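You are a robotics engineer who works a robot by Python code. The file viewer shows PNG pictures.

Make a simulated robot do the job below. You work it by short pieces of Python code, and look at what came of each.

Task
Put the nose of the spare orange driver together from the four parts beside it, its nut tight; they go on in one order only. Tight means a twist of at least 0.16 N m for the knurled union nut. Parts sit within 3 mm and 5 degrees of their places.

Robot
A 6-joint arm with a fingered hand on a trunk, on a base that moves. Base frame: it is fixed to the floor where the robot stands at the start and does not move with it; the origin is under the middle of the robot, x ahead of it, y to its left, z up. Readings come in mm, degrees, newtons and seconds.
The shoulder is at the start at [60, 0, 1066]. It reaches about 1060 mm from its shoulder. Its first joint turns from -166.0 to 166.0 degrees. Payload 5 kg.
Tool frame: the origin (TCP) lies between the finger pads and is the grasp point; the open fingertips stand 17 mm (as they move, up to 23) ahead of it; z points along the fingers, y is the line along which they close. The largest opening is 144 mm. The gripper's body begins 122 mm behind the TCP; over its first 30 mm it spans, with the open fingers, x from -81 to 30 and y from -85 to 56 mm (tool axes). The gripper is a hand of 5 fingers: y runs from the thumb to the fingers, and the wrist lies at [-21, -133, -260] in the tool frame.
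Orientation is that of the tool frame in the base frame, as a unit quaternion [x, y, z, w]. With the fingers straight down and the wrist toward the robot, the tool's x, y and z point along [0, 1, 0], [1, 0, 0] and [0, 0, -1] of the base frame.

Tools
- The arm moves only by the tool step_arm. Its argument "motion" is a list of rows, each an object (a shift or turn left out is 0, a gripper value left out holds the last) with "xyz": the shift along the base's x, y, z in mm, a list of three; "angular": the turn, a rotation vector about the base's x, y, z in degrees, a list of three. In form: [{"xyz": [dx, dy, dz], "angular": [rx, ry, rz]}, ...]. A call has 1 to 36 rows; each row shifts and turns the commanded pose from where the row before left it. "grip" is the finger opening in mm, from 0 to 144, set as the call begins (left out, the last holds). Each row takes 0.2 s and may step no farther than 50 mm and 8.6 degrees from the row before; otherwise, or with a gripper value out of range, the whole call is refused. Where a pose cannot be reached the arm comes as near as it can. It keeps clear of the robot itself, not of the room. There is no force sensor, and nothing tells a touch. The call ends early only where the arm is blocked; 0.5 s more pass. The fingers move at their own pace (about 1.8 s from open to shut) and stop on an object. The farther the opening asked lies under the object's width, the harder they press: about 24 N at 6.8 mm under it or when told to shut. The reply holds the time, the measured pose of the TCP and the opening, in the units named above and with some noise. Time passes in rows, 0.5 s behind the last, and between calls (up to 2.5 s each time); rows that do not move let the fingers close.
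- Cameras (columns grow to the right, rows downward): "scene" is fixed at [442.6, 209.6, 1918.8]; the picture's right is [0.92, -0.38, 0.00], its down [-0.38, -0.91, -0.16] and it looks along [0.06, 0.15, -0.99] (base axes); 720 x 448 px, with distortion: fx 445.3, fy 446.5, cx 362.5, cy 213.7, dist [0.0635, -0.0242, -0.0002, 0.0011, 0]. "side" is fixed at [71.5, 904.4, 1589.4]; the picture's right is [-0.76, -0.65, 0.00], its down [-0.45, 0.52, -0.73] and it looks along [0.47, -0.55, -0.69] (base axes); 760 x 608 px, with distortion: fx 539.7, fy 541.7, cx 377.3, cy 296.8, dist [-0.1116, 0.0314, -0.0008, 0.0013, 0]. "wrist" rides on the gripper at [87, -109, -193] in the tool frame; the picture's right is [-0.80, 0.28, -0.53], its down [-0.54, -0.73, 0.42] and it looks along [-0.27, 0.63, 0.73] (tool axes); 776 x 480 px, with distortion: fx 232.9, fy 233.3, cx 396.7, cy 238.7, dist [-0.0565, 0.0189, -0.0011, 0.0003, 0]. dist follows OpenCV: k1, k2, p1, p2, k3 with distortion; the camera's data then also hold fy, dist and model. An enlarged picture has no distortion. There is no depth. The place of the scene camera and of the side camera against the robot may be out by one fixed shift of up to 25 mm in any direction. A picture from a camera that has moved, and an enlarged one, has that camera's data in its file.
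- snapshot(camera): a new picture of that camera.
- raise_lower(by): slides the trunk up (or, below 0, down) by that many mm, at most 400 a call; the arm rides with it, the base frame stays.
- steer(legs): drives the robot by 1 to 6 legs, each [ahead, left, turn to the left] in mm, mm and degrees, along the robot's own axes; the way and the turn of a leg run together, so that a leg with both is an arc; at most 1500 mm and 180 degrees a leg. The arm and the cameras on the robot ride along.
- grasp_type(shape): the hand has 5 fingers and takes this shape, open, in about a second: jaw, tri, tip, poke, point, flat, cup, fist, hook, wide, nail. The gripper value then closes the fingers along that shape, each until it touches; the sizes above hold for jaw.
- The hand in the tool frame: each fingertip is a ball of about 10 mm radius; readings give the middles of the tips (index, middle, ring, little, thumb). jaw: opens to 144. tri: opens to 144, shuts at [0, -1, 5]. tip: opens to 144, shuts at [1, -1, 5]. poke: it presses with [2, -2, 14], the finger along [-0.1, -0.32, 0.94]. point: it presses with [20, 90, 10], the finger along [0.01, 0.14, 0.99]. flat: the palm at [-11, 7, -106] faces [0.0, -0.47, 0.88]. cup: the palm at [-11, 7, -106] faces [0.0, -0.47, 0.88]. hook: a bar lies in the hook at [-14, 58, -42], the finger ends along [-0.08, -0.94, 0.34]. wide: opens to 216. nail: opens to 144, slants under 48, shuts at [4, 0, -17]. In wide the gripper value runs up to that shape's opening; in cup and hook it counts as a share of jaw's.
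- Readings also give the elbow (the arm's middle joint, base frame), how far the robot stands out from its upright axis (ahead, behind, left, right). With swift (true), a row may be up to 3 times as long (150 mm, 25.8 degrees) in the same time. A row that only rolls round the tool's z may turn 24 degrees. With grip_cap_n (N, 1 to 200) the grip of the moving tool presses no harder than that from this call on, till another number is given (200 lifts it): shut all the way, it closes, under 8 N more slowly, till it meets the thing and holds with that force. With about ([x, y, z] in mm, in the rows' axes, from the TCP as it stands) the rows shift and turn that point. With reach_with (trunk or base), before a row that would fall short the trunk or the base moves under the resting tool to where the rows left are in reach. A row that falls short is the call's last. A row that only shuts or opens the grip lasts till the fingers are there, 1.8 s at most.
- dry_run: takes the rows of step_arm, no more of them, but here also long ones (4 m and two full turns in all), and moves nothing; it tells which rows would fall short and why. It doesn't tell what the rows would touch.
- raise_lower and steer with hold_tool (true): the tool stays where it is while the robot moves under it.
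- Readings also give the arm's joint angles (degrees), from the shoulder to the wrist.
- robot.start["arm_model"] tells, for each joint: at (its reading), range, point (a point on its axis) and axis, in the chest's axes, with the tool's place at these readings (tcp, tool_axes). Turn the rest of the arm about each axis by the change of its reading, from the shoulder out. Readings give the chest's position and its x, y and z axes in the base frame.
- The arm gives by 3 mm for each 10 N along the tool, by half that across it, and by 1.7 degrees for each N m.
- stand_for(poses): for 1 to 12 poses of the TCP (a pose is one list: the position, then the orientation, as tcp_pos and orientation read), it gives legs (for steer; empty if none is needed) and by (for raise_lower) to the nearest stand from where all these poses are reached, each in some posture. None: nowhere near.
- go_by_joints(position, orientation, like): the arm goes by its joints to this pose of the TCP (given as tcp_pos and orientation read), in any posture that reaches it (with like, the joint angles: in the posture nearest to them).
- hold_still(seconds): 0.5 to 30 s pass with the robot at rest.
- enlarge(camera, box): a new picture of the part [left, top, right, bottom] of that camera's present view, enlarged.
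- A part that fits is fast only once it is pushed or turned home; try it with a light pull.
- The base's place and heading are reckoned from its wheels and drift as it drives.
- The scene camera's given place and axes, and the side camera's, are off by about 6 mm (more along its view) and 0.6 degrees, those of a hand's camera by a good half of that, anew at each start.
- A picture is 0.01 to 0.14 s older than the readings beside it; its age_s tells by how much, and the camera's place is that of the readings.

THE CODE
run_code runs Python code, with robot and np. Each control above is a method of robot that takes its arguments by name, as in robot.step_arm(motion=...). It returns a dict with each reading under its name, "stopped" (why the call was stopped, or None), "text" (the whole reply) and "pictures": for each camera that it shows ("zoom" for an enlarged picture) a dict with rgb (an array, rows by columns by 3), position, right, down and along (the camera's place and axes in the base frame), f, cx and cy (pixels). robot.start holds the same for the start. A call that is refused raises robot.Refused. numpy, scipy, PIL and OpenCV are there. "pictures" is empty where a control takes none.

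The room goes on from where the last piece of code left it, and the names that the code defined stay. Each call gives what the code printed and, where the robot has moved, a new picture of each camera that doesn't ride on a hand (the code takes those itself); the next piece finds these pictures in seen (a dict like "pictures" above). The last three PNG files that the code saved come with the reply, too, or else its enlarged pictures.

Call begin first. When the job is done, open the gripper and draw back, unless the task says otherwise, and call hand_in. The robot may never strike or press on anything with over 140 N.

Request:
begin()

```text
The code runs in /workdir/runs/start0.
clock: 0.0
tcp_pos: [538.8, -11.6, 1188.3]
orientation: [0.707, 0.707, 0.0, 0.0]
opening: 143.9
shape: jaw
fingertips: [[8.9, 81.0, 5.1], [-15.9, 82.5, 5.5], [-39.0, 82.9, 0.6], [-61.8, 80.0, -26.3], [-0.2, -82.2, 3.1]]
joint angles: [5.4, -16.8, 0.0, 107.6, -12.4, 61.3, -23.3]
elbow: [-4.5, 6.2, 1416.1]
trunk travel left (down, up): [-475.0, 115.0]
robot x, y, heading: [1.8, -1.1, 0.1]
stands out: [646.0, 319.0, 319.0, 319.0]
chest position: [0.5, 1.4, 1066.9]
chest axes: [[1.0, 0.0, -0.0004], [0.0, 1.0, -0.0004], [0.0004, 0.0004, 1.0]]
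at 0 s; pictures: scene, side
```

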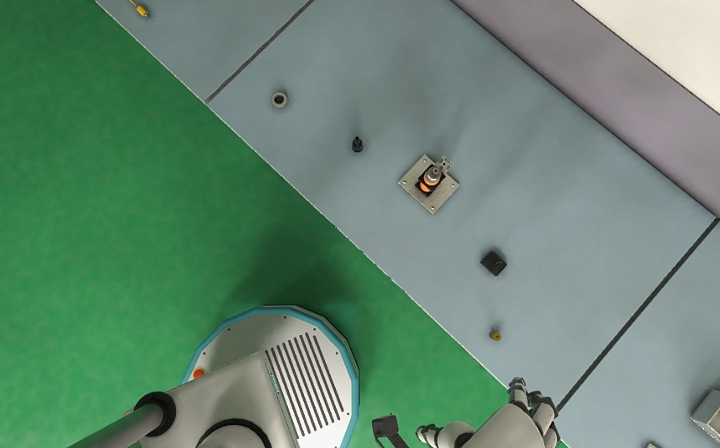

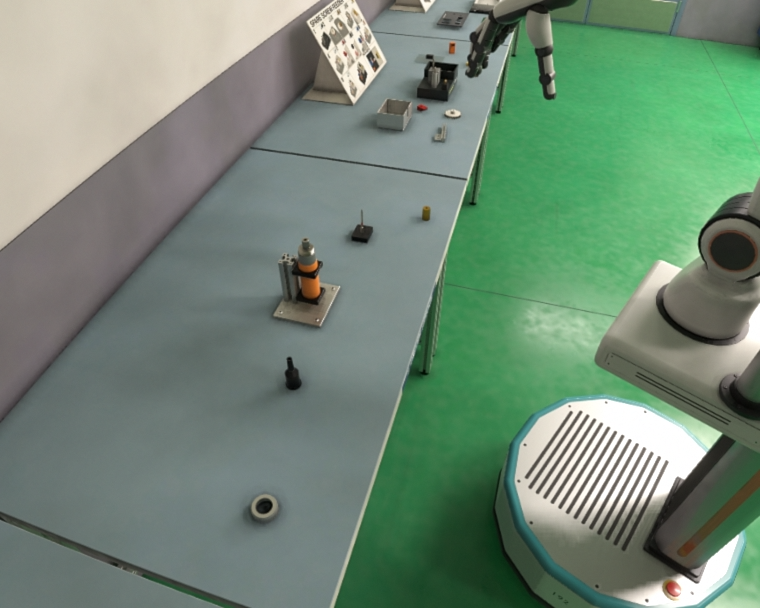

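```python
from PIL import Image
import cv2
print(robot.start.keys())
print(robot.start['arm_model'])
def save(p,name):
    Image.fromarray(p['rgb'] if isinstance(p,dict) else p).save(name)
Z={}
def zoom(cam,box,name=None):
    r=robot.enlarge(camera=cam,box=box)
    p=r['pictures']['zoom']
    if name: Z[name]=p
    return p
def mont(ps,name,cols=2):
    ims=[p['rgb'] if isinstance(p,dict) else p for p in ps]
    h=max(i.shape[0] for i in ims); w=max(i.shape[1] for i in ims)
    rows=(len(ims)+cols-1)//cols
    M=np.zeros((rows*h,cols*w,3),np.uint8)
    for k,i in enumerate(ims):
        M[(k//cols)*h:(k//cols)*h+i.shape[0],(k%cols)*w:(k%cols)*w+i.shape[1]]=i
    Image.fromarray(M).save(name)
a=zoom('side',[255,225,355,330],'s_drv')
print({k:(v if k!='rgb' else v.shape) for k,v in a.items()})
save(a,'a.png')
ps=[zoom('side',[245,340,345,420],'s_nose'),zoom('side',[215,468,315,548],'s_nut'),zoom('side',[312,185,412,265],'s_bit'),zoom('side',[376,173,476,253],'s_y')]
mont(ps,'b.png')
ps=[zoom('scene',[390,140,470,220],'t_drv'),zoom('scene',[317,104,397,184],'t_nose'),zoom('scene',[240,60,320,140],'t_nut'),zoom('scene',[454,222,534,302],'t_bit'),zoom('scene',[455,296,535,376],'t_y')]
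mont(ps,'c.png',3)
```

```text
dict_keys(['stopped', 'text', 'clock', 'tcp_pos', 'orientation', 'opening', 'shape', 'fingertips', 'joint angles', 'elbow', 'trunk travel left (down, up)', 'robot x, y, heading', 'stands out', 'chest position', 'chest axes', 'pictures', 'arm_model'])
{'at': [5.4, -16.77, 0.0, 107.6, -12.4, 61.26, -23.32], 'range': [[-164.0, 164.0], [-84.0, 118.0], [0.0, 0.0], [2.0, 147.0], [-164.0, 164.0], [-164.0, 164.0], [-172.0, 172.0]], 'point': [[59.6, -0.3, -171.4], [59.6, -0.4, 0.3], [29.1, 2.4, 101.9], [-4.8, 5.6, 350.2], [126.4, -6.9, 387.5], [404.1, -33.1, 383.5], [446.3, -33.1, 327.7]], 'axis': [[0.0004, 0.0004, -1.0], [0.0942, 0.9956, 0.0004], [0.0, 0.0, 0.0], [0.0942, 0.9956, 0.0004], [0.9955, -0.0941, -0.0142], [0.5749, 0.7952, -0.1926], [0.6022, 0.0002, -0.7984]], 'slides': [False, False, False, False, False, False, False], 'tcp': [537.6, -11.8, 123.4], 'tool_axes': [[0.0001, 1.0, 0.0004], [1.0, -0.0001, 0.0004], [0.0004, 0.0004, -1.0]]}
{'position': array([  71.5,  904.4, 1589.4]), 'right': array([-0.7623, -0.6472,  0.    ]), 'down': array([-0.4456,  0.5249, -0.7252]), 'along': array([ 0.4693, -0.5528, -0.6886]), 'f': 3105.5, 'cx': 799.0, 'cy': 414.6, 'age_s': 0.031, 'rgb': (607, 760, 3)}
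at 0 s; pictures: a.png, b.png
```

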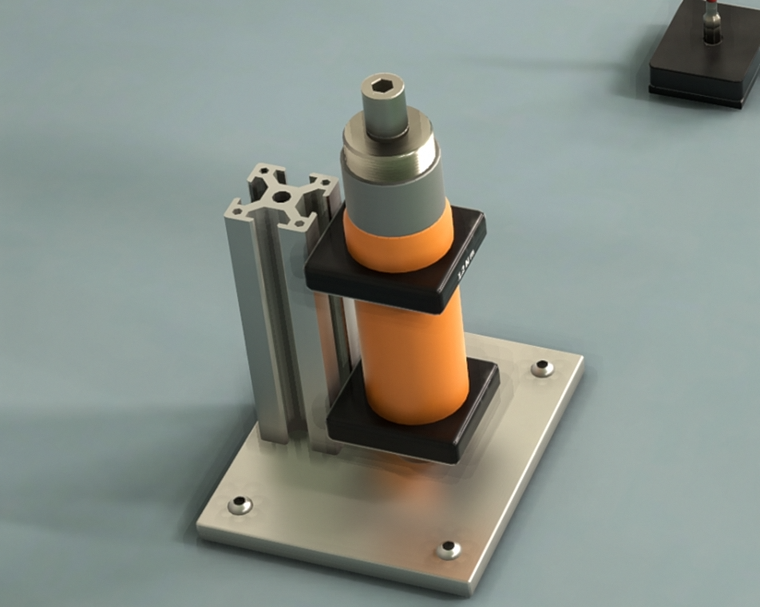

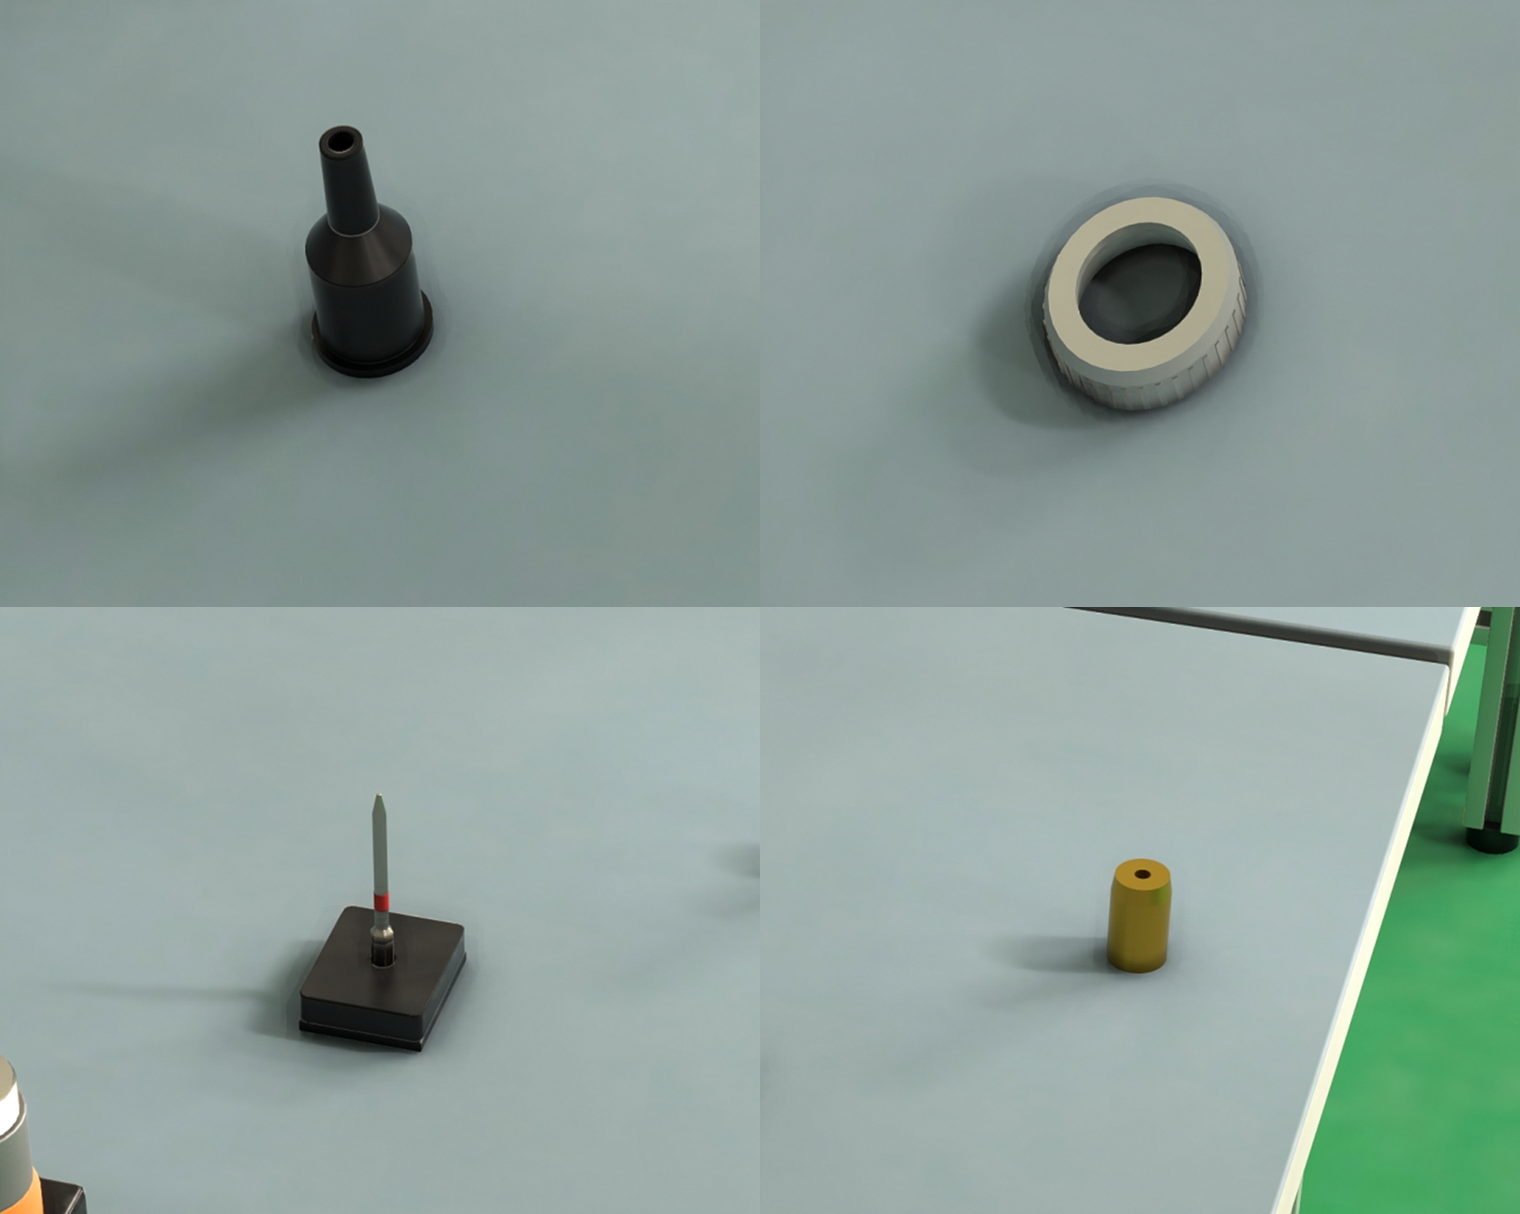

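View /workdir/runs/start0/c.png

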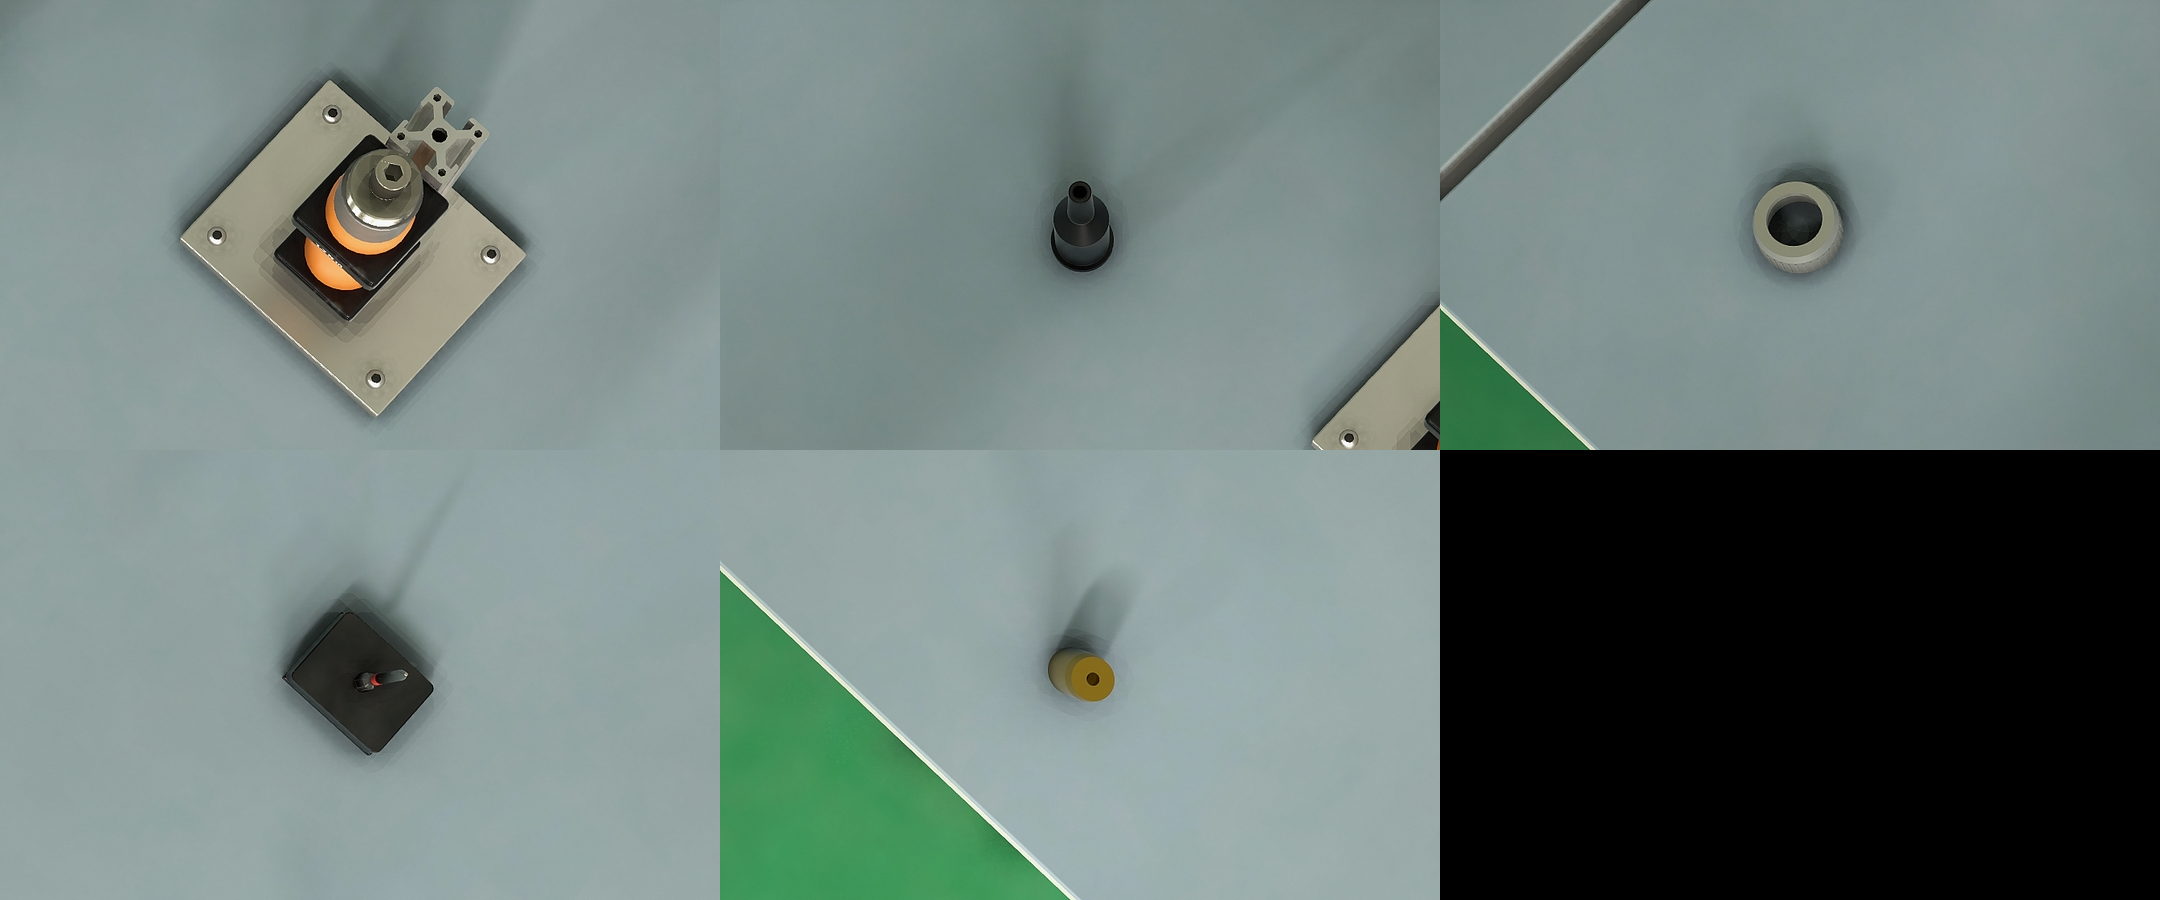

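```python
def ray(p,u,v):
    d=p['along']+p['right']*(u-p['cx'])/p['f']+p['down']*(v-p['cy'])/p['f']
    return np.array(p['position'],float),d/np.linalg.norm(d)
def proj(p,X):
    d=np.array(X,float)-p['position']
    R=np.array([p['right'],p['down'],p['along']]).T
    c=np.linalg.solve(R,d.T).T
    return np.stack([p['cx']+p['f']*c[...,0]/c[...,2],p['cy']+p['f']*c[...,1]/c[...,2]],-1)
def tri(*obs):
    A=np.zeros((3,3));b=np.zeros(3);rs=[]
    for p,u,v in obs:
        o,d=ray(p,u,v);M=np.eye(3)-np.outer(d,d);A+=M;b+=M@o;rs.append((o,M))
    X=np.linalg.solve(A,b)
    return X,[round(float(np.linalg.norm(M@(X-o))),2) for o,M in rs]
def onz(p,u,v,z):
    o,d=ray(p,u,v);return o+d*(z-o[2])/d[2]
np.set_printoptions(precision=2,suppress=True,linewidth=160)
T={
'socket':((Z['s_drv'],383,86),(Z['t_drv'],393,173)),
'prof':((Z['s_drv'],282,197),(Z['t_drv'],439,135)),
'scr1':((Z['s_drv'],240,502),(Z['t_drv'],332,113)),
'scr2':((Z['s_drv'],449,547),(Z['t_drv'],217,235)),
'scr3':((Z['s_drv'],542,365),(Z['t_drv'],376,378)),
'nosetop':((Z['s_nose'],341,141),(Z['t_nose'],1079-720,191)),
'nuttop':((Z['s_nut'],1139-760,283),(Z['t_nut'],1795-1440,220)),
'bittip':((Z['s_bit'],379,795-607),(Z['t_bit'],406,675-450)),
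'bitbase':((Z['s_bit'],383,960-607),(Z['t_bit'],362,682-450)),
'ytop':((Z['s_y'],1142-760,874-607),(Z['t_y'],1093-720,679-450)),
}
for k,v in T.items(): print(k,*tri(*v))
a=zoom('side',[290,0,400,110]); save(a,'a.png')
r=robot.snapshot(camera='wrist'); w=r['pictures']['wrist']; save(w,'b.png'); print({k:(v if k!='rgb' else v.shape) for k,v in w.items()})
print(r['text'])
```

```text
socket [688.05 381.09 976.58] [2.78, 2.78]
prof [726.26 398.49 920.9 ] [2.68, 2.68]
scr1 [714.4  445.4  818.95] [2.49, 2.49]
scr2 [643.83 413.33 818.45] [2.26, 2.26]
scr3 [682.88 326.28 819.46] [2.19, 2.19]
nosetop [569.48 547.15 877.92] [2.65, 2.65]
nuttop [429.86 740.01 819.04] [2.87, 2.87]
bittip [762.49 142.12 885.98] [2.16, 2.16]
bitbase [762.36 142.5  824.71] [1.97, 1.97]
ytop [689.88 -11.43 843.36] [1.54, 1.54]
{'position': array([ 428.2,   76.3, 1379.8]), 'right': array([ 0.28, -0.8 ,  0.53]), 'down': array([-0.73, -0.54, -0.42]), 'along': array([ 0.63, -0.27, -0.73]), 'f': 232.9, 'cx': 396.7, 'cy': 238.7, 'fy': 233.3, 'dist': array([-0.06,  0.02, -0.  ,  0.  ,  0.  ]), 'model': 'radial', 'age_s': 0.041, 'rgb': (480, 776, 3)}
taken
at 0 s; pictures: a.png, b.png
```

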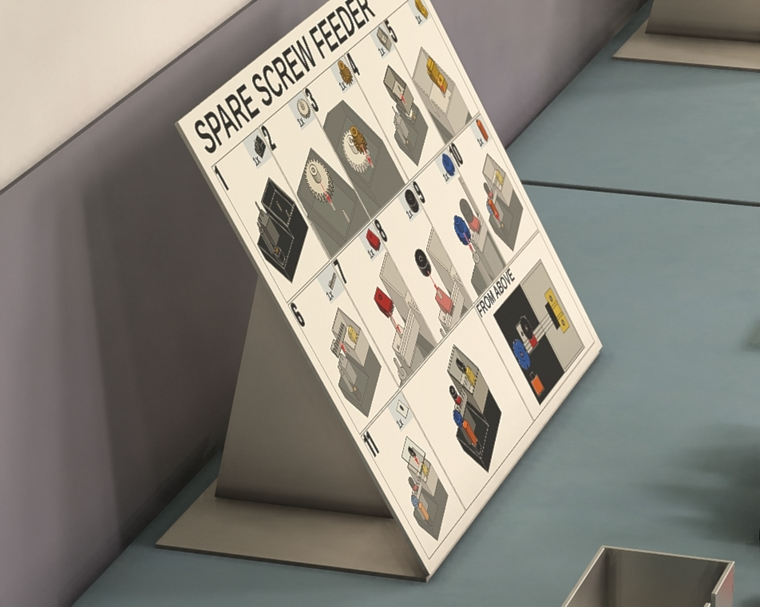

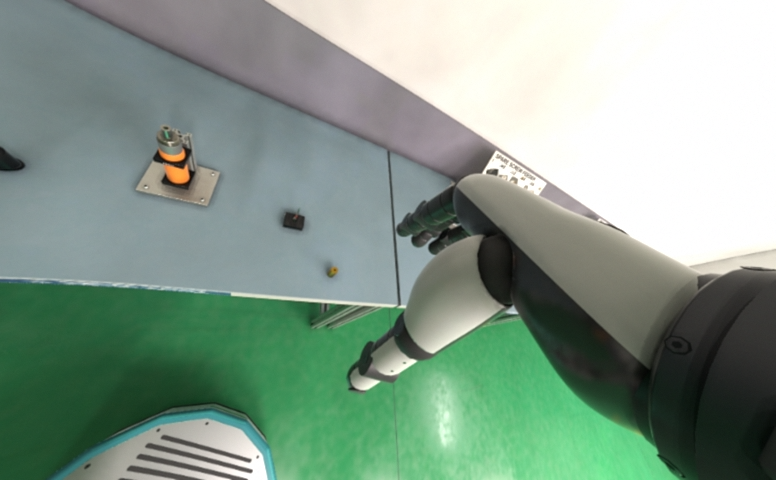

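```python
from scipy.spatial.transform import Rotation as Rot
Z0=[{"xyz":[0,0,0]}]
for sh in ['tri','nail','tip']:
    r=robot.grasp_type(shape=sh)
    print(sh,r['opening'],r['fingertips'])
    for g in [60,40,20,5,0]:
        r=robot.step_arm(motion=Z0*3,grip=g)
        print(g,r['opening'],r['fingertips'],r['tcp_pos'],r['clock'])
    Z['w_'+sh]=zoom('wrist',[300,200,500,360])
print(r['text'], r['pictures'].keys())
mont([Z['w_tri'],Z['w_nail'],Z['w_tip']],'a.png')
```

```text
tri 143.7 [[13.8, 81.0, 5.2], [-13.1, 81.3, 6.0], [-37.1, -10.0, -75.9], [-52.0, -13.3, -80.2], [-0.2, -82.2, 3.1]]
60 59.6 [[11.8, 39.9, 6.2], [-13.2, 39.7, 4.5], [-34.6, -10.3, -78.1], [-52.1, -12.7, -88.0], [-0.4, -40.8, 3.7]] [539.1, -11.2, 1188.0] 3.1
40 38.7 [[11.8, 29.4, 6.7], [-11.7, 30.3, 6.3], [-34.6, -10.3, -78.1], [-52.1, -12.7, -88.0], [-0.2, -30.8, 4.4]] [539.1, -11.2, 1188.0] 4.8
20 18.4 [[11.5, 19.0, 5.1], [-12.1, 19.8, 6.7], [-35.2, -11.1, -78.6], [-52.3, -11.3, -88.6], [-0.3, -21.7, 4.5]] [539.1, -11.2, 1188.0] 6.5
5 3.0 [[11.8, 12.2, 6.2], [-13.2, 12.0, 4.9], [-35.2, -9.7, -80.8], [-51.4, -11.4, -89.8], [0.8, -13.5, 4.1]] [539.1, -11.2, 1188.0] 8.1
0 0.0 [[11.6, 5.2, 4.6], [-12.5, 5.7, 4.9], [-35.2, -9.8, -84.5], [-50.7, -11.2, -93.8], [0.4, -5.0, 2.8]] [539.1, -11.2, 1188.0] 9.2
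nail 136.9 [[0.4, 78.7, 5.1], [-13.1, -7.5, -65.5], [-35.4, -10.7, -83.3], [-52.0, -12.0, -89.6], [0.4, -78.2, 4.5]]
60 59.9 [[0.1, 39.4, -4.8], [-12.0, -5.0, -67.7], [-35.6, -10.3, -78.1], [-51.2, -12.2, -87.8], [0.0, -40.7, -7.2]] [539.1, -11.2, 1188.0] 12.4
40 41.0 [[3.7, 30.9, -16.0], [-12.0, -5.0, -67.7], [-35.6, -10.3, -78.1], [-51.2, -12.2, -87.8], [3.3, -32.1, -18.5]] [539.1, -11.2, 1188.0] 13.8
20 19.8 [[4.1, 20.2, -15.3], [-12.1, -5.5, -66.9], [-35.6, -10.3, -78.1], [-52.5, -11.8, -86.6], [3.2, -22.1, -18.0]] [539.1, -11.2, 1188.0] 15.7
5 6.2 [[4.8, 12.8, -16.6], [-12.0, -4.9, -66.9], [-35.1, -10.0, -78.2], [-52.0, -11.4, -87.0], [2.4, -14.3, -17.8]] [539.1, -11.2, 1188.0] 17.1
0 0.3 [[4.9, 6.7, -16.1], [-11.3, -5.6, -76.5], [-35.1, -10.4, -86.5], [-50.8, -10.1, -94.7], [2.8, -7.0, -19.7]] [539.1, -11.2, 1188.1] 18.4
tip 131.2 [[-1.0, 75.5, 5.5], [-11.7, -6.0, -68.2], [-36.2, -10.7, -82.2], [-50.8, -10.6, -91.0], [0.7, -79.0, 4.8]]
60 59.7 [[-0.1, 40.3, 6.0], [-11.6, -6.2, -66.8], [-35.3, -10.0, -77.7], [-52.2, -11.9, -88.4], [-0.2, -41.7, 4.2]] [539.1, -11.2, 1188.0] 21.5
40 39.2 [[1.5, 28.9, 5.2], [-11.6, -6.2, -66.8], [-36.0, -10.1, -78.3], [-51.2, -10.5, -87.8], [-0.4, -32.5, 4.5]] [539.1, -11.2, 1188.0] 23.2
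20 17.9 [[1.7, 19.3, 5.6], [-11.4, -4.8, -67.8], [-36.0, -10.1, -78.3], [-51.9, -12.3, -87.9], [0.4, -21.1, 3.6]] [539.1, -11.2, 1188.0] 24.7
5 5.1 [[2.3, 12.9, 5.1], [-13.4, -5.0, -67.2], [-34.9, -9.8, -77.9], [-50.2, -12.1, -88.0], [0.0, -14.0, 4.3]] [539.1, -11.2, 1188.0] 25.8
0 0.0 [[2.2, 4.8, 6.7], [-11.9, -4.9, -77.3], [-34.5, -8.6, -86.9], [-51.2, -10.4, -96.4], [0.5, -7.9, 4.0]] [539.1, -11.2, 1188.0] 27.1
clock: 27.1
tcp_pos: [539.1, -11.2, 1188.0]
orientation: [0.707, 0.707, 0.0, 0.0]
opening: 0.0
shape: tip
fingertips: [[2.2, 4.8, 6.7], [-11.9, -4.9, -77.3], [-34.5, -8.6, -86.9], [-51.2, -10.4, -96.4], [0.5, -7.9, 4.0]]
joint angles: [5.3, -16.7, 0.0, 107.6, -12.5, 61.2, -23.2]
elbow: [-4.5, 6.2, 1416.1]
joints allow a turn about the tool's z of: [120.0, -100.0]
trunk travel left (down, up): [-475.0, 115.0]
robot x, y, heading: [1.8, -1.1, 0.1]
stands out: [599.0, 319.0, 319.0, 319.0]
chest position: [0.5, 1.4, 1066.9]
chest axes: [[1.0, 0.0, -0.0004], [0.0, 1.0, -0.0004], [0.0004, 0.0004, 1.0]] dict_keys([])
at 27 s; pictures: scene, side, a.png
```

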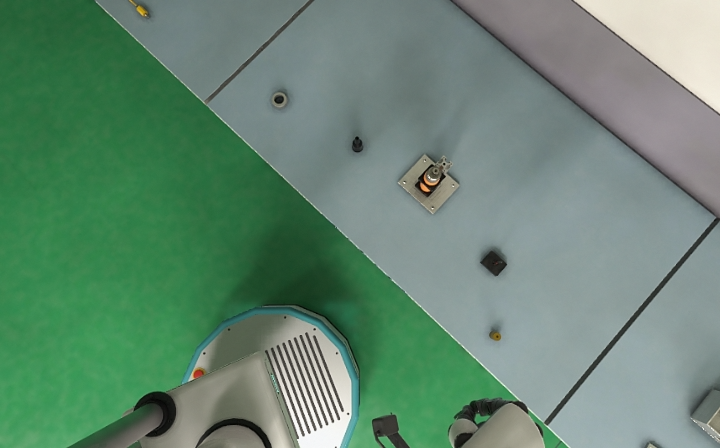

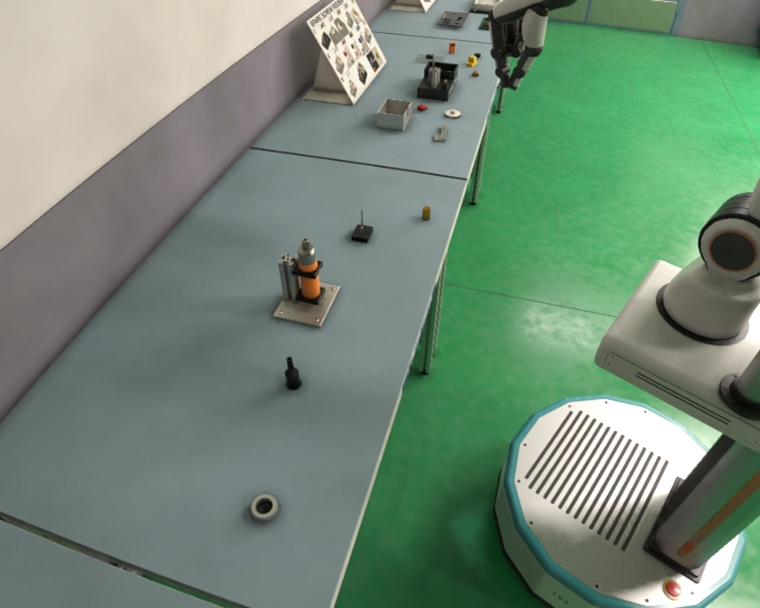

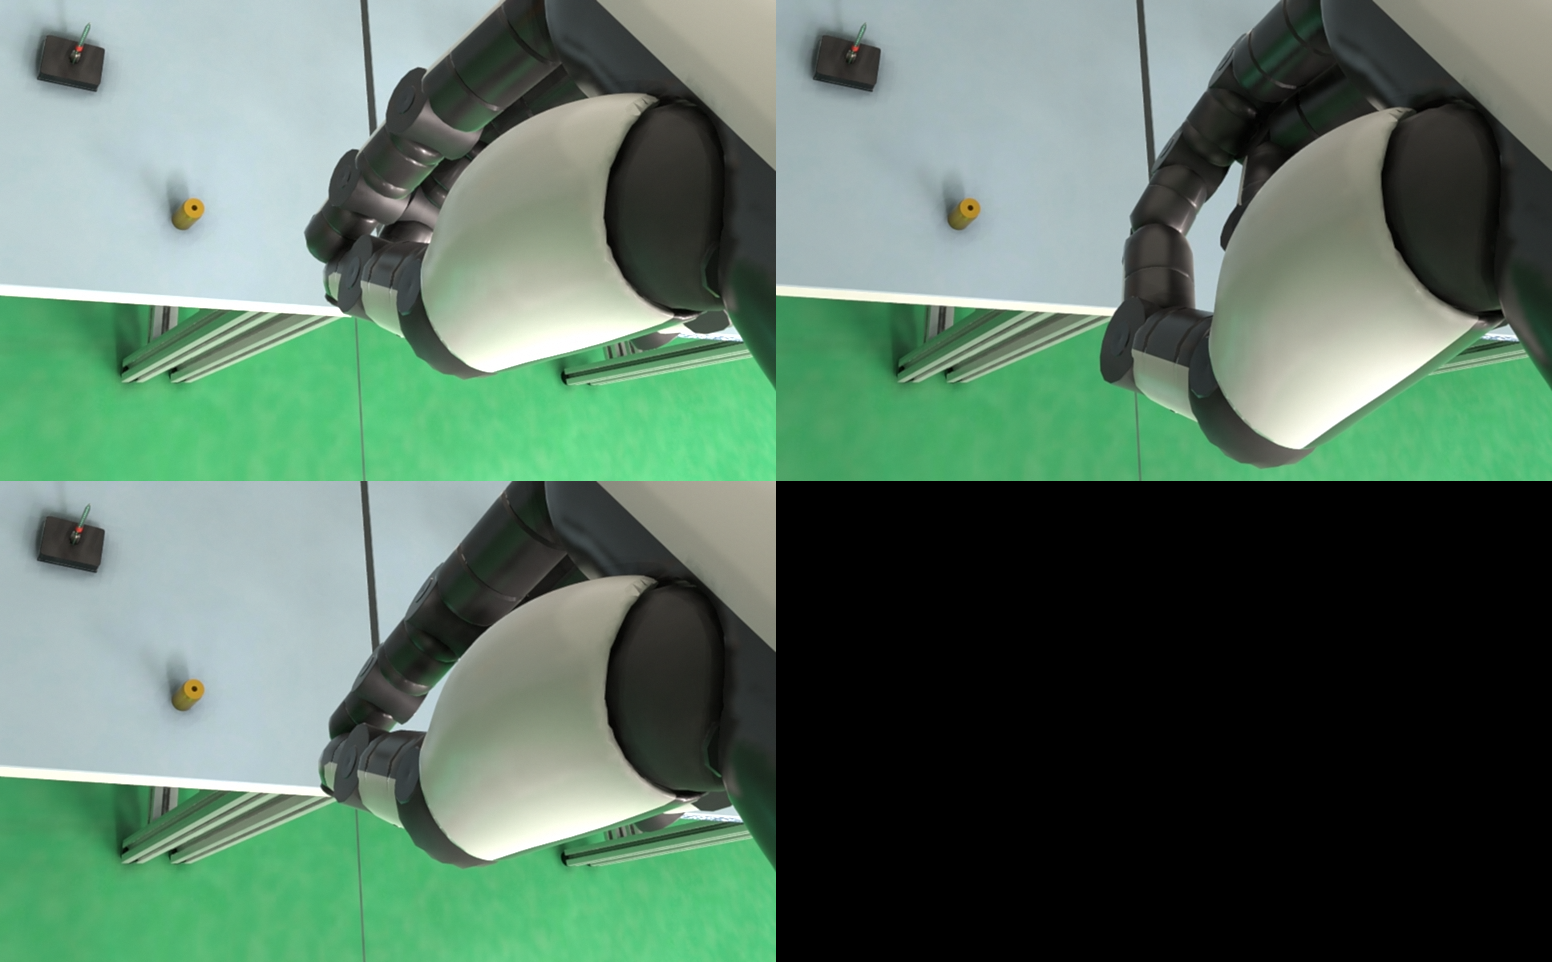

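```python
R0=Rot.from_quat([0.70710678,0.70710678,0,0])
def Ry(yaw,tx=0,ty=0):
    # yaw about base z, then tilt (deg) about tool x / tool y
    return Rot.from_euler('z',yaw,degrees=True)*R0*Rot.from_rotvec([tx,ty,0],degrees=True)
S={'p':np.array([539.1,-11.2,1188.0]),'R':R0,'r':r}
def meas(r=None):
    r=r or S['r']; return np.array(r['tcp_pos'],float),Rot.from_quat(r['orientation'])
def rows_to(p,R,v=40,w=7,p0=None,R_0=None):
    p0=S['p'] if p0 is None else p0; R_0=S['R'] if R_0 is None else R_0
    d=np.array(p,float)-p0; rv=(R*R_0.inv()).as_rotvec(degrees=True)
    n=max(1,int(np.ceil(max(np.linalg.norm(d)/v,np.linalg.norm(rv)/w)-1e-9)))
    return [{"xyz":(d/n).tolist(),"angular":(rv/n).tolist()} for _ in range(n)]
def go(p=None,R=None,v=40,w=7,grip=None,cap=None,quiet=False,tail=0):
    p=S['p'] if p is None else np.array(p,float); R=S['R'] if R is None else R
    rows=rows_to(p,R,v,w)+[{"xyz":[0,0,0]}]*tail
    for i in range(0,len(rows),36):
        kw={}
        if grip is not None: kw['grip']=grip
        if cap is not None: kw['grip_cap_n']=cap
        r=robot.step_arm(motion=rows[i:i+36],**kw); S['r']=r
        if r['stopped']:
            S['p'],S['R']=meas(r); print('STOPPED',r['stopped'],r['text']); raise RuntimeError('stopped')
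    S['p']=p;S['R']=R
    if not quiet: show()
    return r
def show():
    r=S['r'];mp,mR=meas(r)
    print('t',r['clock'],'pos',mp,'err',mp-S['p'],'rerr',(mR*S['R'].inv()).as_rotvec(degrees=True),'open',r['opening'],'q',r['joint angles'])
def dry(p,R,p0=None,R_0=None):
    return robot.dry_run(motion=rows_to(p,R,400,30,p0,R_0))['text']
print(dry([680,370,1100],Ry(25)))
r=go([680,370,1120],Ry(25),grip=40)
print(r['text'])
w=robot.snapshot(camera='wrist')['pictures']['wrist']; save(w,'a.png')
np.set_printoptions(precision=5)
print({k:(v if k!='rgb' else v.shape) for k,v in w.items()})
np.set_printoptions(precision=2)
print(proj(w,[688,381,976]))
```

```text
every row is in reach
fingertips at the last pose, as now bent (base frame): [[683.0, 374.0, 1095.0], [679.0, 357.0, 1178.0], [685.0, 334.0, 1188.0], [691.0, 319.0, 1197.0], [672.0, 367.0, 1097.0]]
t 29.8 pos [ 680.   371.4 1119.8] err [ 0.   1.4 -0.2] rerr [-0.33  0.34  0.  ] open 38.1 q [-30.0, 23.1, 0.0, 71.6, -19.3, 56.9, -8.6]
clock: 29.8
tcp_pos: [680.0, 371.4, 1119.8]
orientation: [0.537, 0.843, -0.004, -0.001]
opening: 38.1
shape: tip
fingertips: [[-0.2, 30.2, 6.1], [-12.2, -5.5, -66.3], [-35.0, -10.5, -79.2], [-51.4, -12.6, -88.4], [0.0, -31.2, 3.7]]
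joint angles: [-30.0, 23.1, 0.0, 71.6, -19.3, 56.9, -8.6]
elbow: [213.3, 84.3, 1376.9]
joints allow a turn about the tool's z of: [80.0, -70.0]
trunk travel left (down, up): [-475.0, 115.0]
robot x, y, heading: [1.8, -1.1, 0.1]
stands out: [753.0, 319.0, 424.0, 319.0]
chest position: [1.4, 2.0, 1066.0]
chest axes: [[1.0, -0.0001, -0.0013], [0.0001, 1.0, -0.0015], [0.0013, 0.0015, 1.0]]
{'position': array([ 545.8,  403.8, 1311. ]), 'right': array([ 0.5959, -0.5984,  0.5355]), 'down': array([-0.4295, -0.801 , -0.4171]), 'along': array([ 0.6785,  0.0186, -0.7344]), 'f': 232.9, 'cx': 396.7, 'cy': 238.7, 'fy': 233.3, 'dist': array([-0.0565,  0.0189, -0.0011,  0.0003,  0.    ]), 'model': 'radial', 'age_s': 0.049, 'rgb': (480, 776, 3)}
[341.56 304.69]
at 30 s; pictures: scene, side, a.png
```

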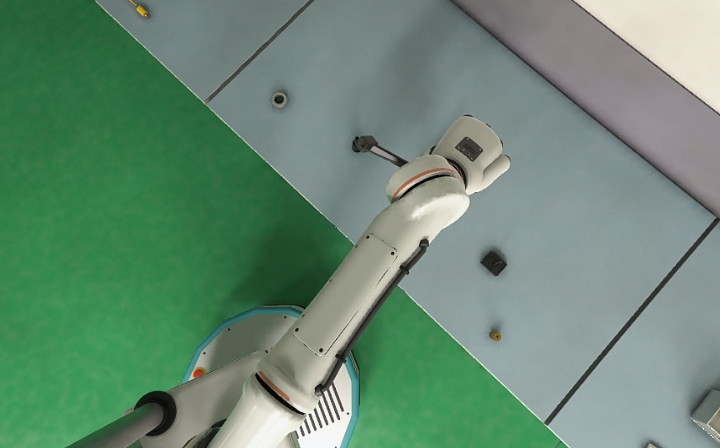

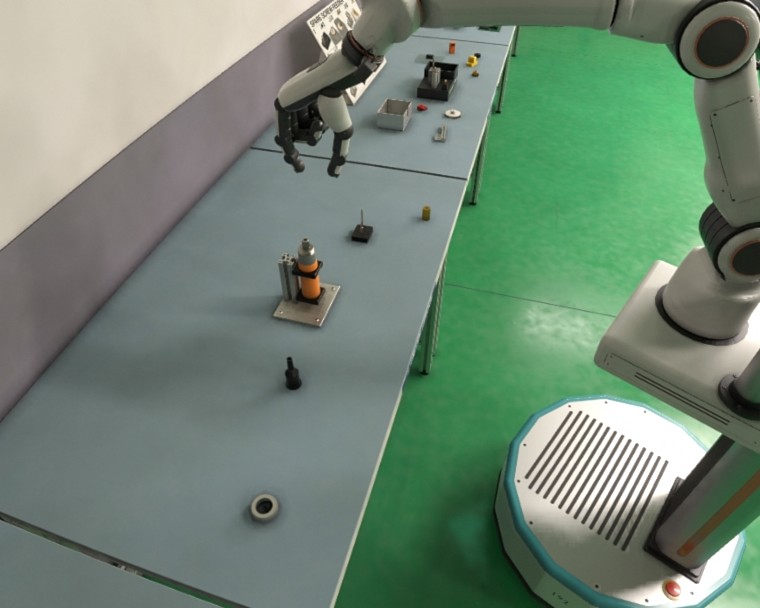

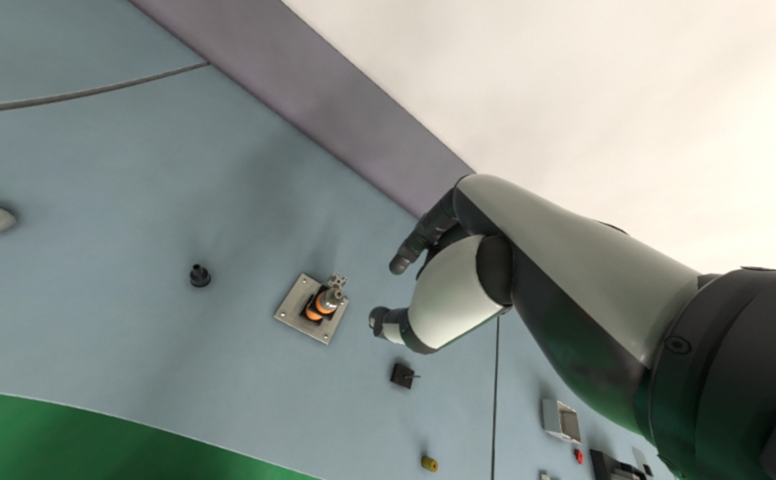

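```python
CAM={'wrist':dict(f=232.9,fy=233.3,cx=396.7,cy=238.7,dist=[-0.0565,0.0189,-0.0011,0.0003,0],W=776,H=480),
'scene':dict(f=445.3,fy=446.5,cx=362.5,cy=213.7,dist=[0.0635,-0.0242,-0.0002,0.0011,0],W=720,H=448),
'side':dict(f=539.7,fy=541.7,cx=377.3,cy=296.8,dist=[-0.1116,0.0314,-0.0008,0.0013,0],W=760,H=608)}
def projd(cam,p,X):
    c=CAM[cam]; d=np.array(X,float)-p['position']
    v=np.array([d@p['right'],d@p['down'],d@p['along']])
    K=np.array([[c['f'],0,c['cx']],[0,c['fy'],c['cy']],[0,0,1]])
    return cv2.projectPoints(v[None],np.zeros(3),np.zeros(3),K,np.array(c['dist'],float))[0].ravel()
def zat(cam,uv,k=6):
    c=CAM[cam]; w=c['W']/k; h=c['H']/k
    l=int(round(np.clip(uv[0]-w/2,0,c['W']-w-1))); t=int(round(np.clip(uv[1]-h/2,0,c['H']-h-1)))
    p=zoom(cam,[l,t,l+int(round(w)),t+int(round(h))]); p['cam']=cam; p['r']=S['r']; return p
def wz(X,k=6):
    w=robot.snapshot(camera='wrist')['pictures']['wrist']
    return zat('wrist',projd('wrist',w,X),k)
CAL=[]
Xd=np.array([700,385,900.])
poses=[([680,370,1080],Ry(25)),([690,370,1070],Ry(70)),([690,370,1070],Ry(-25)),([720,250,1050],Ry(0)),([600,330,1060],Ry(25,15,0)),([780,430,1060],Ry(45,-10,0))]
for p,R in poses:
    t=dry(p,R)
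    if not t.startswith('every'): print(t); continue
    go(p,R,tail=2)
    CAL.append(wz(Xd))
mont(CAL,'a.png')
```

```text
t 31.2 pos [ 678.9  369.  1081.7] err [-1.1 -1.   1.7] rerr [ 0.19 -0.12  0.07] open 38.1 q [-29.9, 22.8, 0.0, 77.4, -17.2, 49.8, -6.1]
t 33.2 pos [ 687.6  370.4 1070.9] err [-2.4  0.4  0.9] rerr [-0.13 -0.09  0.08] open 38.1 q [-21.4, 34.7, 0.0, 60.9, 10.7, 72.5, -78.3]
t 36.5 pos [ 687.3  370.5 1070.6] err [-2.7  0.5  0.6] rerr [-0.1  -0.06 -0.42] open 38.1 q [-39.3, 33.8, 0.0, 62.4, -59.3, 82.7, 49.3]
t 38.1 pos [ 720.4  249.6 1050.7] err [ 0.4 -0.4  0.7] rerr [ 0.16  0.   -0.08] open 38.1 q [-23.3, 21.4, 0.0, 83.7, -33.6, 48.9, 22.0]
t 39.7 pos [ 599.4  328.5 1061.6] err [-0.6 -1.5  1.6] rerr [-0.15 -0.22 -0.17] open 38.1 q [-29.9, 19.5, 0.0, 81.2, -20.8, 67.0, -12.4]
t 41.7 pos [ 779.3  429.7 1061.4] err [-0.7 -0.3  1.4] rerr [-0.08 -0.04 -0.11] open 38.5 q [-25.4, 40.7, 0.0, 56.3, 10.3, 46.3, -43.2]
at 42 s; pictures: scene, side, a.png
```

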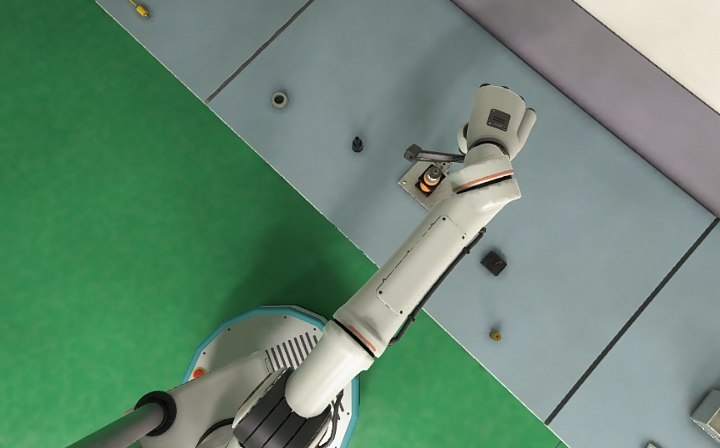

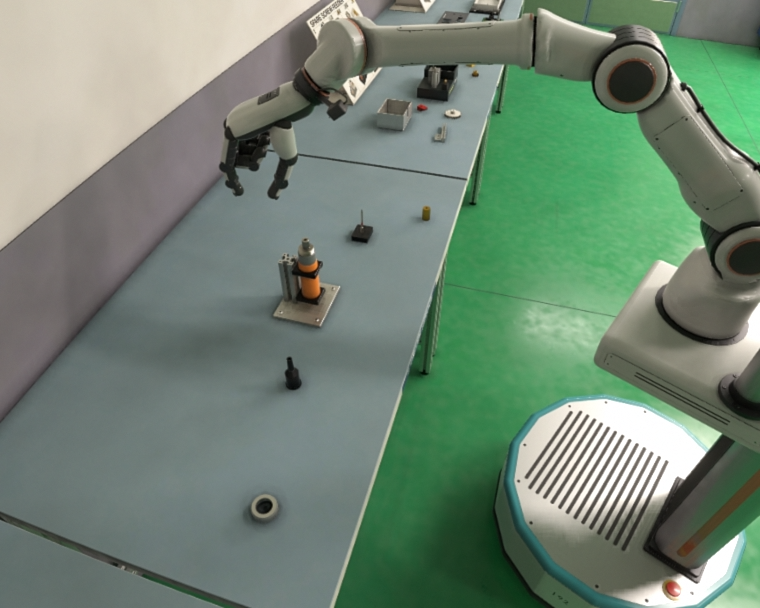

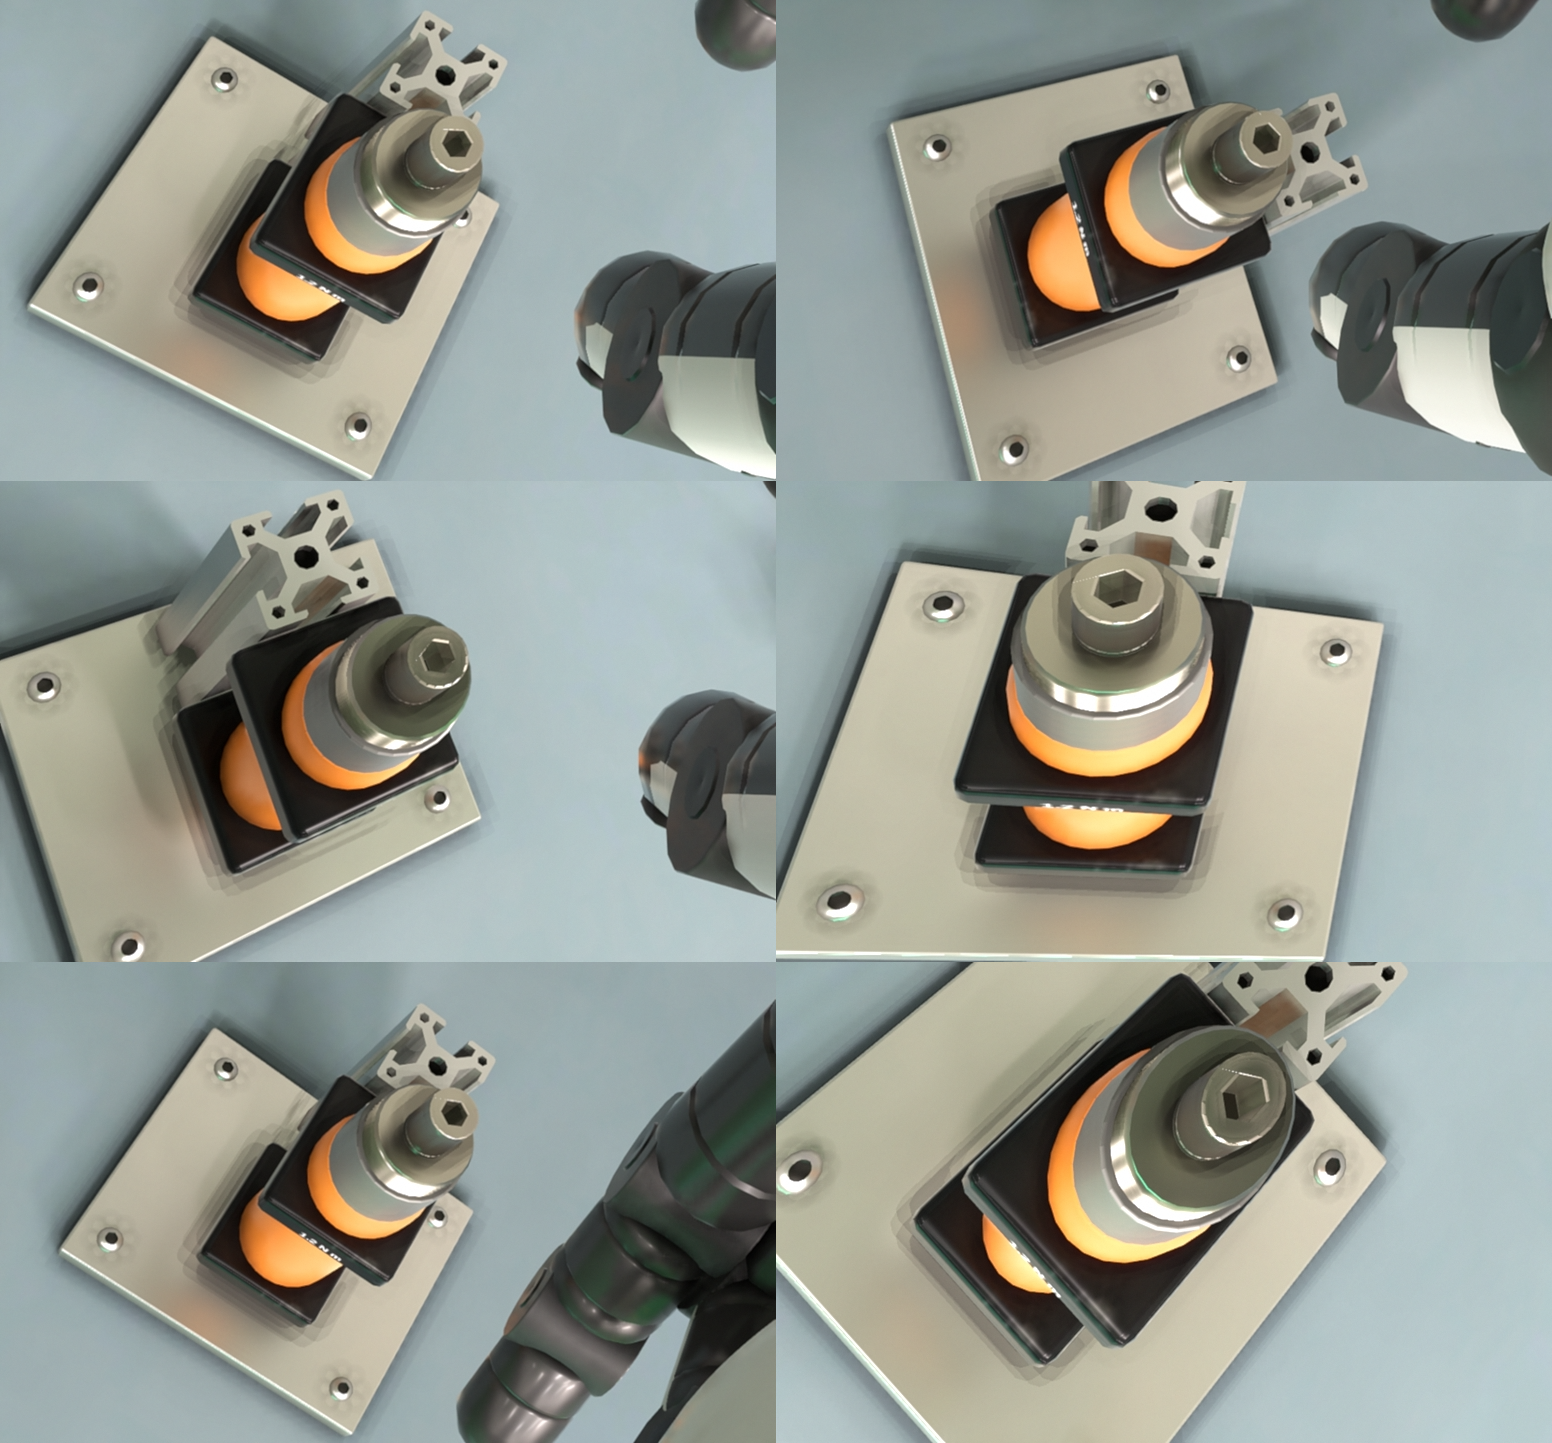

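```python
print(CAL[0]['rgb'].shape, {k:v for k,v in CAL[0].items() if k not in('rgb','r')})
OBS=[]
def add(p,name,u,v): OBS.append((p,name,float(u),float(v)))
picks=[dict(socket=(457,143),prof=(445,75),s1=(226,77),s2=(90,285),s3=(360,425)),
dict(socket=(1266,138),prof=(1310,153),s1=(1159,90),s2=(938,146),s3=(1016,449),s4=(1241,358)),
dict(socket=(438,656),prof=(306,557),s1=(45,685),s2=(129,946),s3=(440,798)),
dict(socket=(1118,587),prof=(1160,510),s1=(943,604),s2=(840,901),s3=(1286,913),s4=(1337,650)),
dict(socket=(455,1111),prof=(437,1066),s1=(227,1067),s2=(111,1238),s3=(343,1387),s4=(439,1215)),
dict(socket=(1246,1094),prof=(1319,977),s2=(800,1170),s3=(1333,1166))]
for k,d in enumerate(picks):
    for n,(u,v) in d.items(): add(CAL[k],n,u-776*(k%2),v-481*(k//2))
for n in ['socket','prof','s1','s2','s3','s4']:
    print(n,*tri(*[(p,u,v) for p,m,u,v in OBS if m==n]))
go([720,250,1060],Ry(25))
CB=[];CS=[]
for p,R in [([760,150,990],Ry(25)),([800,130,980],Ry(-20)),([790,110,970],Ry(55)),([720,10,950],Ry(0)),([720,-10,950],Ry(50)),([700,0,950],Ry(-35))]:
    t=dry(p,R)
    if not t.startswith('every'): print(t); continue
    go(p,R,tail=2)
    CB.append(wz([775,150,855])); CS.append(wz([703,-5,835]))
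mont(CB,'a.png');mont(CS,'b.png')
```

```text
(481, 776, 3) {'position': array([ 544.1,  401.2, 1273.1]), 'right': array([ 0.59, -0.6 ,  0.53]), 'down': array([-0.43, -0.8 , -0.43]), 'along': array([ 0.68,  0.02, -0.73]), 'f': 1355.0, 'cx': 741.4, 'cy': -141.4, 'age_s': 0.054, 'cam': 'wrist'}
socket [699.52 395.88 962.75] [0.48, 0.9, 0.55, 1.96, 0.58, 0.75]
prof [737.99 412.78 905.09] [0.68, 0.88, 0.44, 2.32, 0.8, 1.19]
s1 [725.2  460.26 802.  ] [1.14, 1.31, 0.32, 2.27, 0.93]
s2 [653.3  427.87 802.73] [0.99, 1.02, 0.66, 2.48, 0.71, 1.16]
s3 [693.64 348.15 843.15] [12.95, 16.88, 8.27, 11.14, 16.58, 59.73]
s4 [765.09 371.99 800.74] [1.47, 2.07, 0.76]
t 43.1 pos [ 719.8  250.2 1061. ] err [-0.2  0.2  1. ] rerr [ 0.41  0.01 -0.25] open 38.5 q [-17.5, 21.3, 0.0, 82.6, -4.4, 45.7, -23.2]
t 44.4 pos [759.  151.1 990.1] err [-1.   1.1  0.1] rerr [ 0.06  0.1  -0.25] open 38.5 q [-7.1, 26.8, 0.0, 84.6, 8.9, 40.1, -40.6]
t 46.3 pos [797.7 129.6 980.9] err [-2.3 -0.4  0.9] rerr [ 0.23 -0.12 -0.36] open 38.5 q [-14.4, 32.4, 0.0, 77.2, -43.3, 49.4, 39.4]
t 49.0 pos [788.  110.8 971.2] err [-2.   0.8  1.2] rerr [ 0.22 -0.07  0.31] open 38.5 q [1.1, 41.0, 0.0, 64.9, 18.4, 67.0, -90.4]
t 51.3 pos [717.4  11.2 952.8] err [-2.6  1.2  2.8] rerr [ 0.   -0.16  0.  ] open 38.5 q [1.2, 18.4, 0.0, 102.2, -4.3, 25.5, -9.3]
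t 54.4 pos [717.7  -9.8 952.4] err [-2.3  0.2  2.4] rerr [-0.11  0.04 -0.13] open 38.5 q [12.0, 30.1, 0.0, 85.1, 24.5, 62.4, -100.8]
t 57.4 pos [698.6   1.8 951.4] err [-1.4  1.8  1.4] rerr [-0.15 -0.21 -0.49] open 38.5 q [-6.8, 18.2, 0.0, 102.8, -53.2, 43.4, 60.1]
at 57 s; pictures: scene, side, a.png, b.png
```

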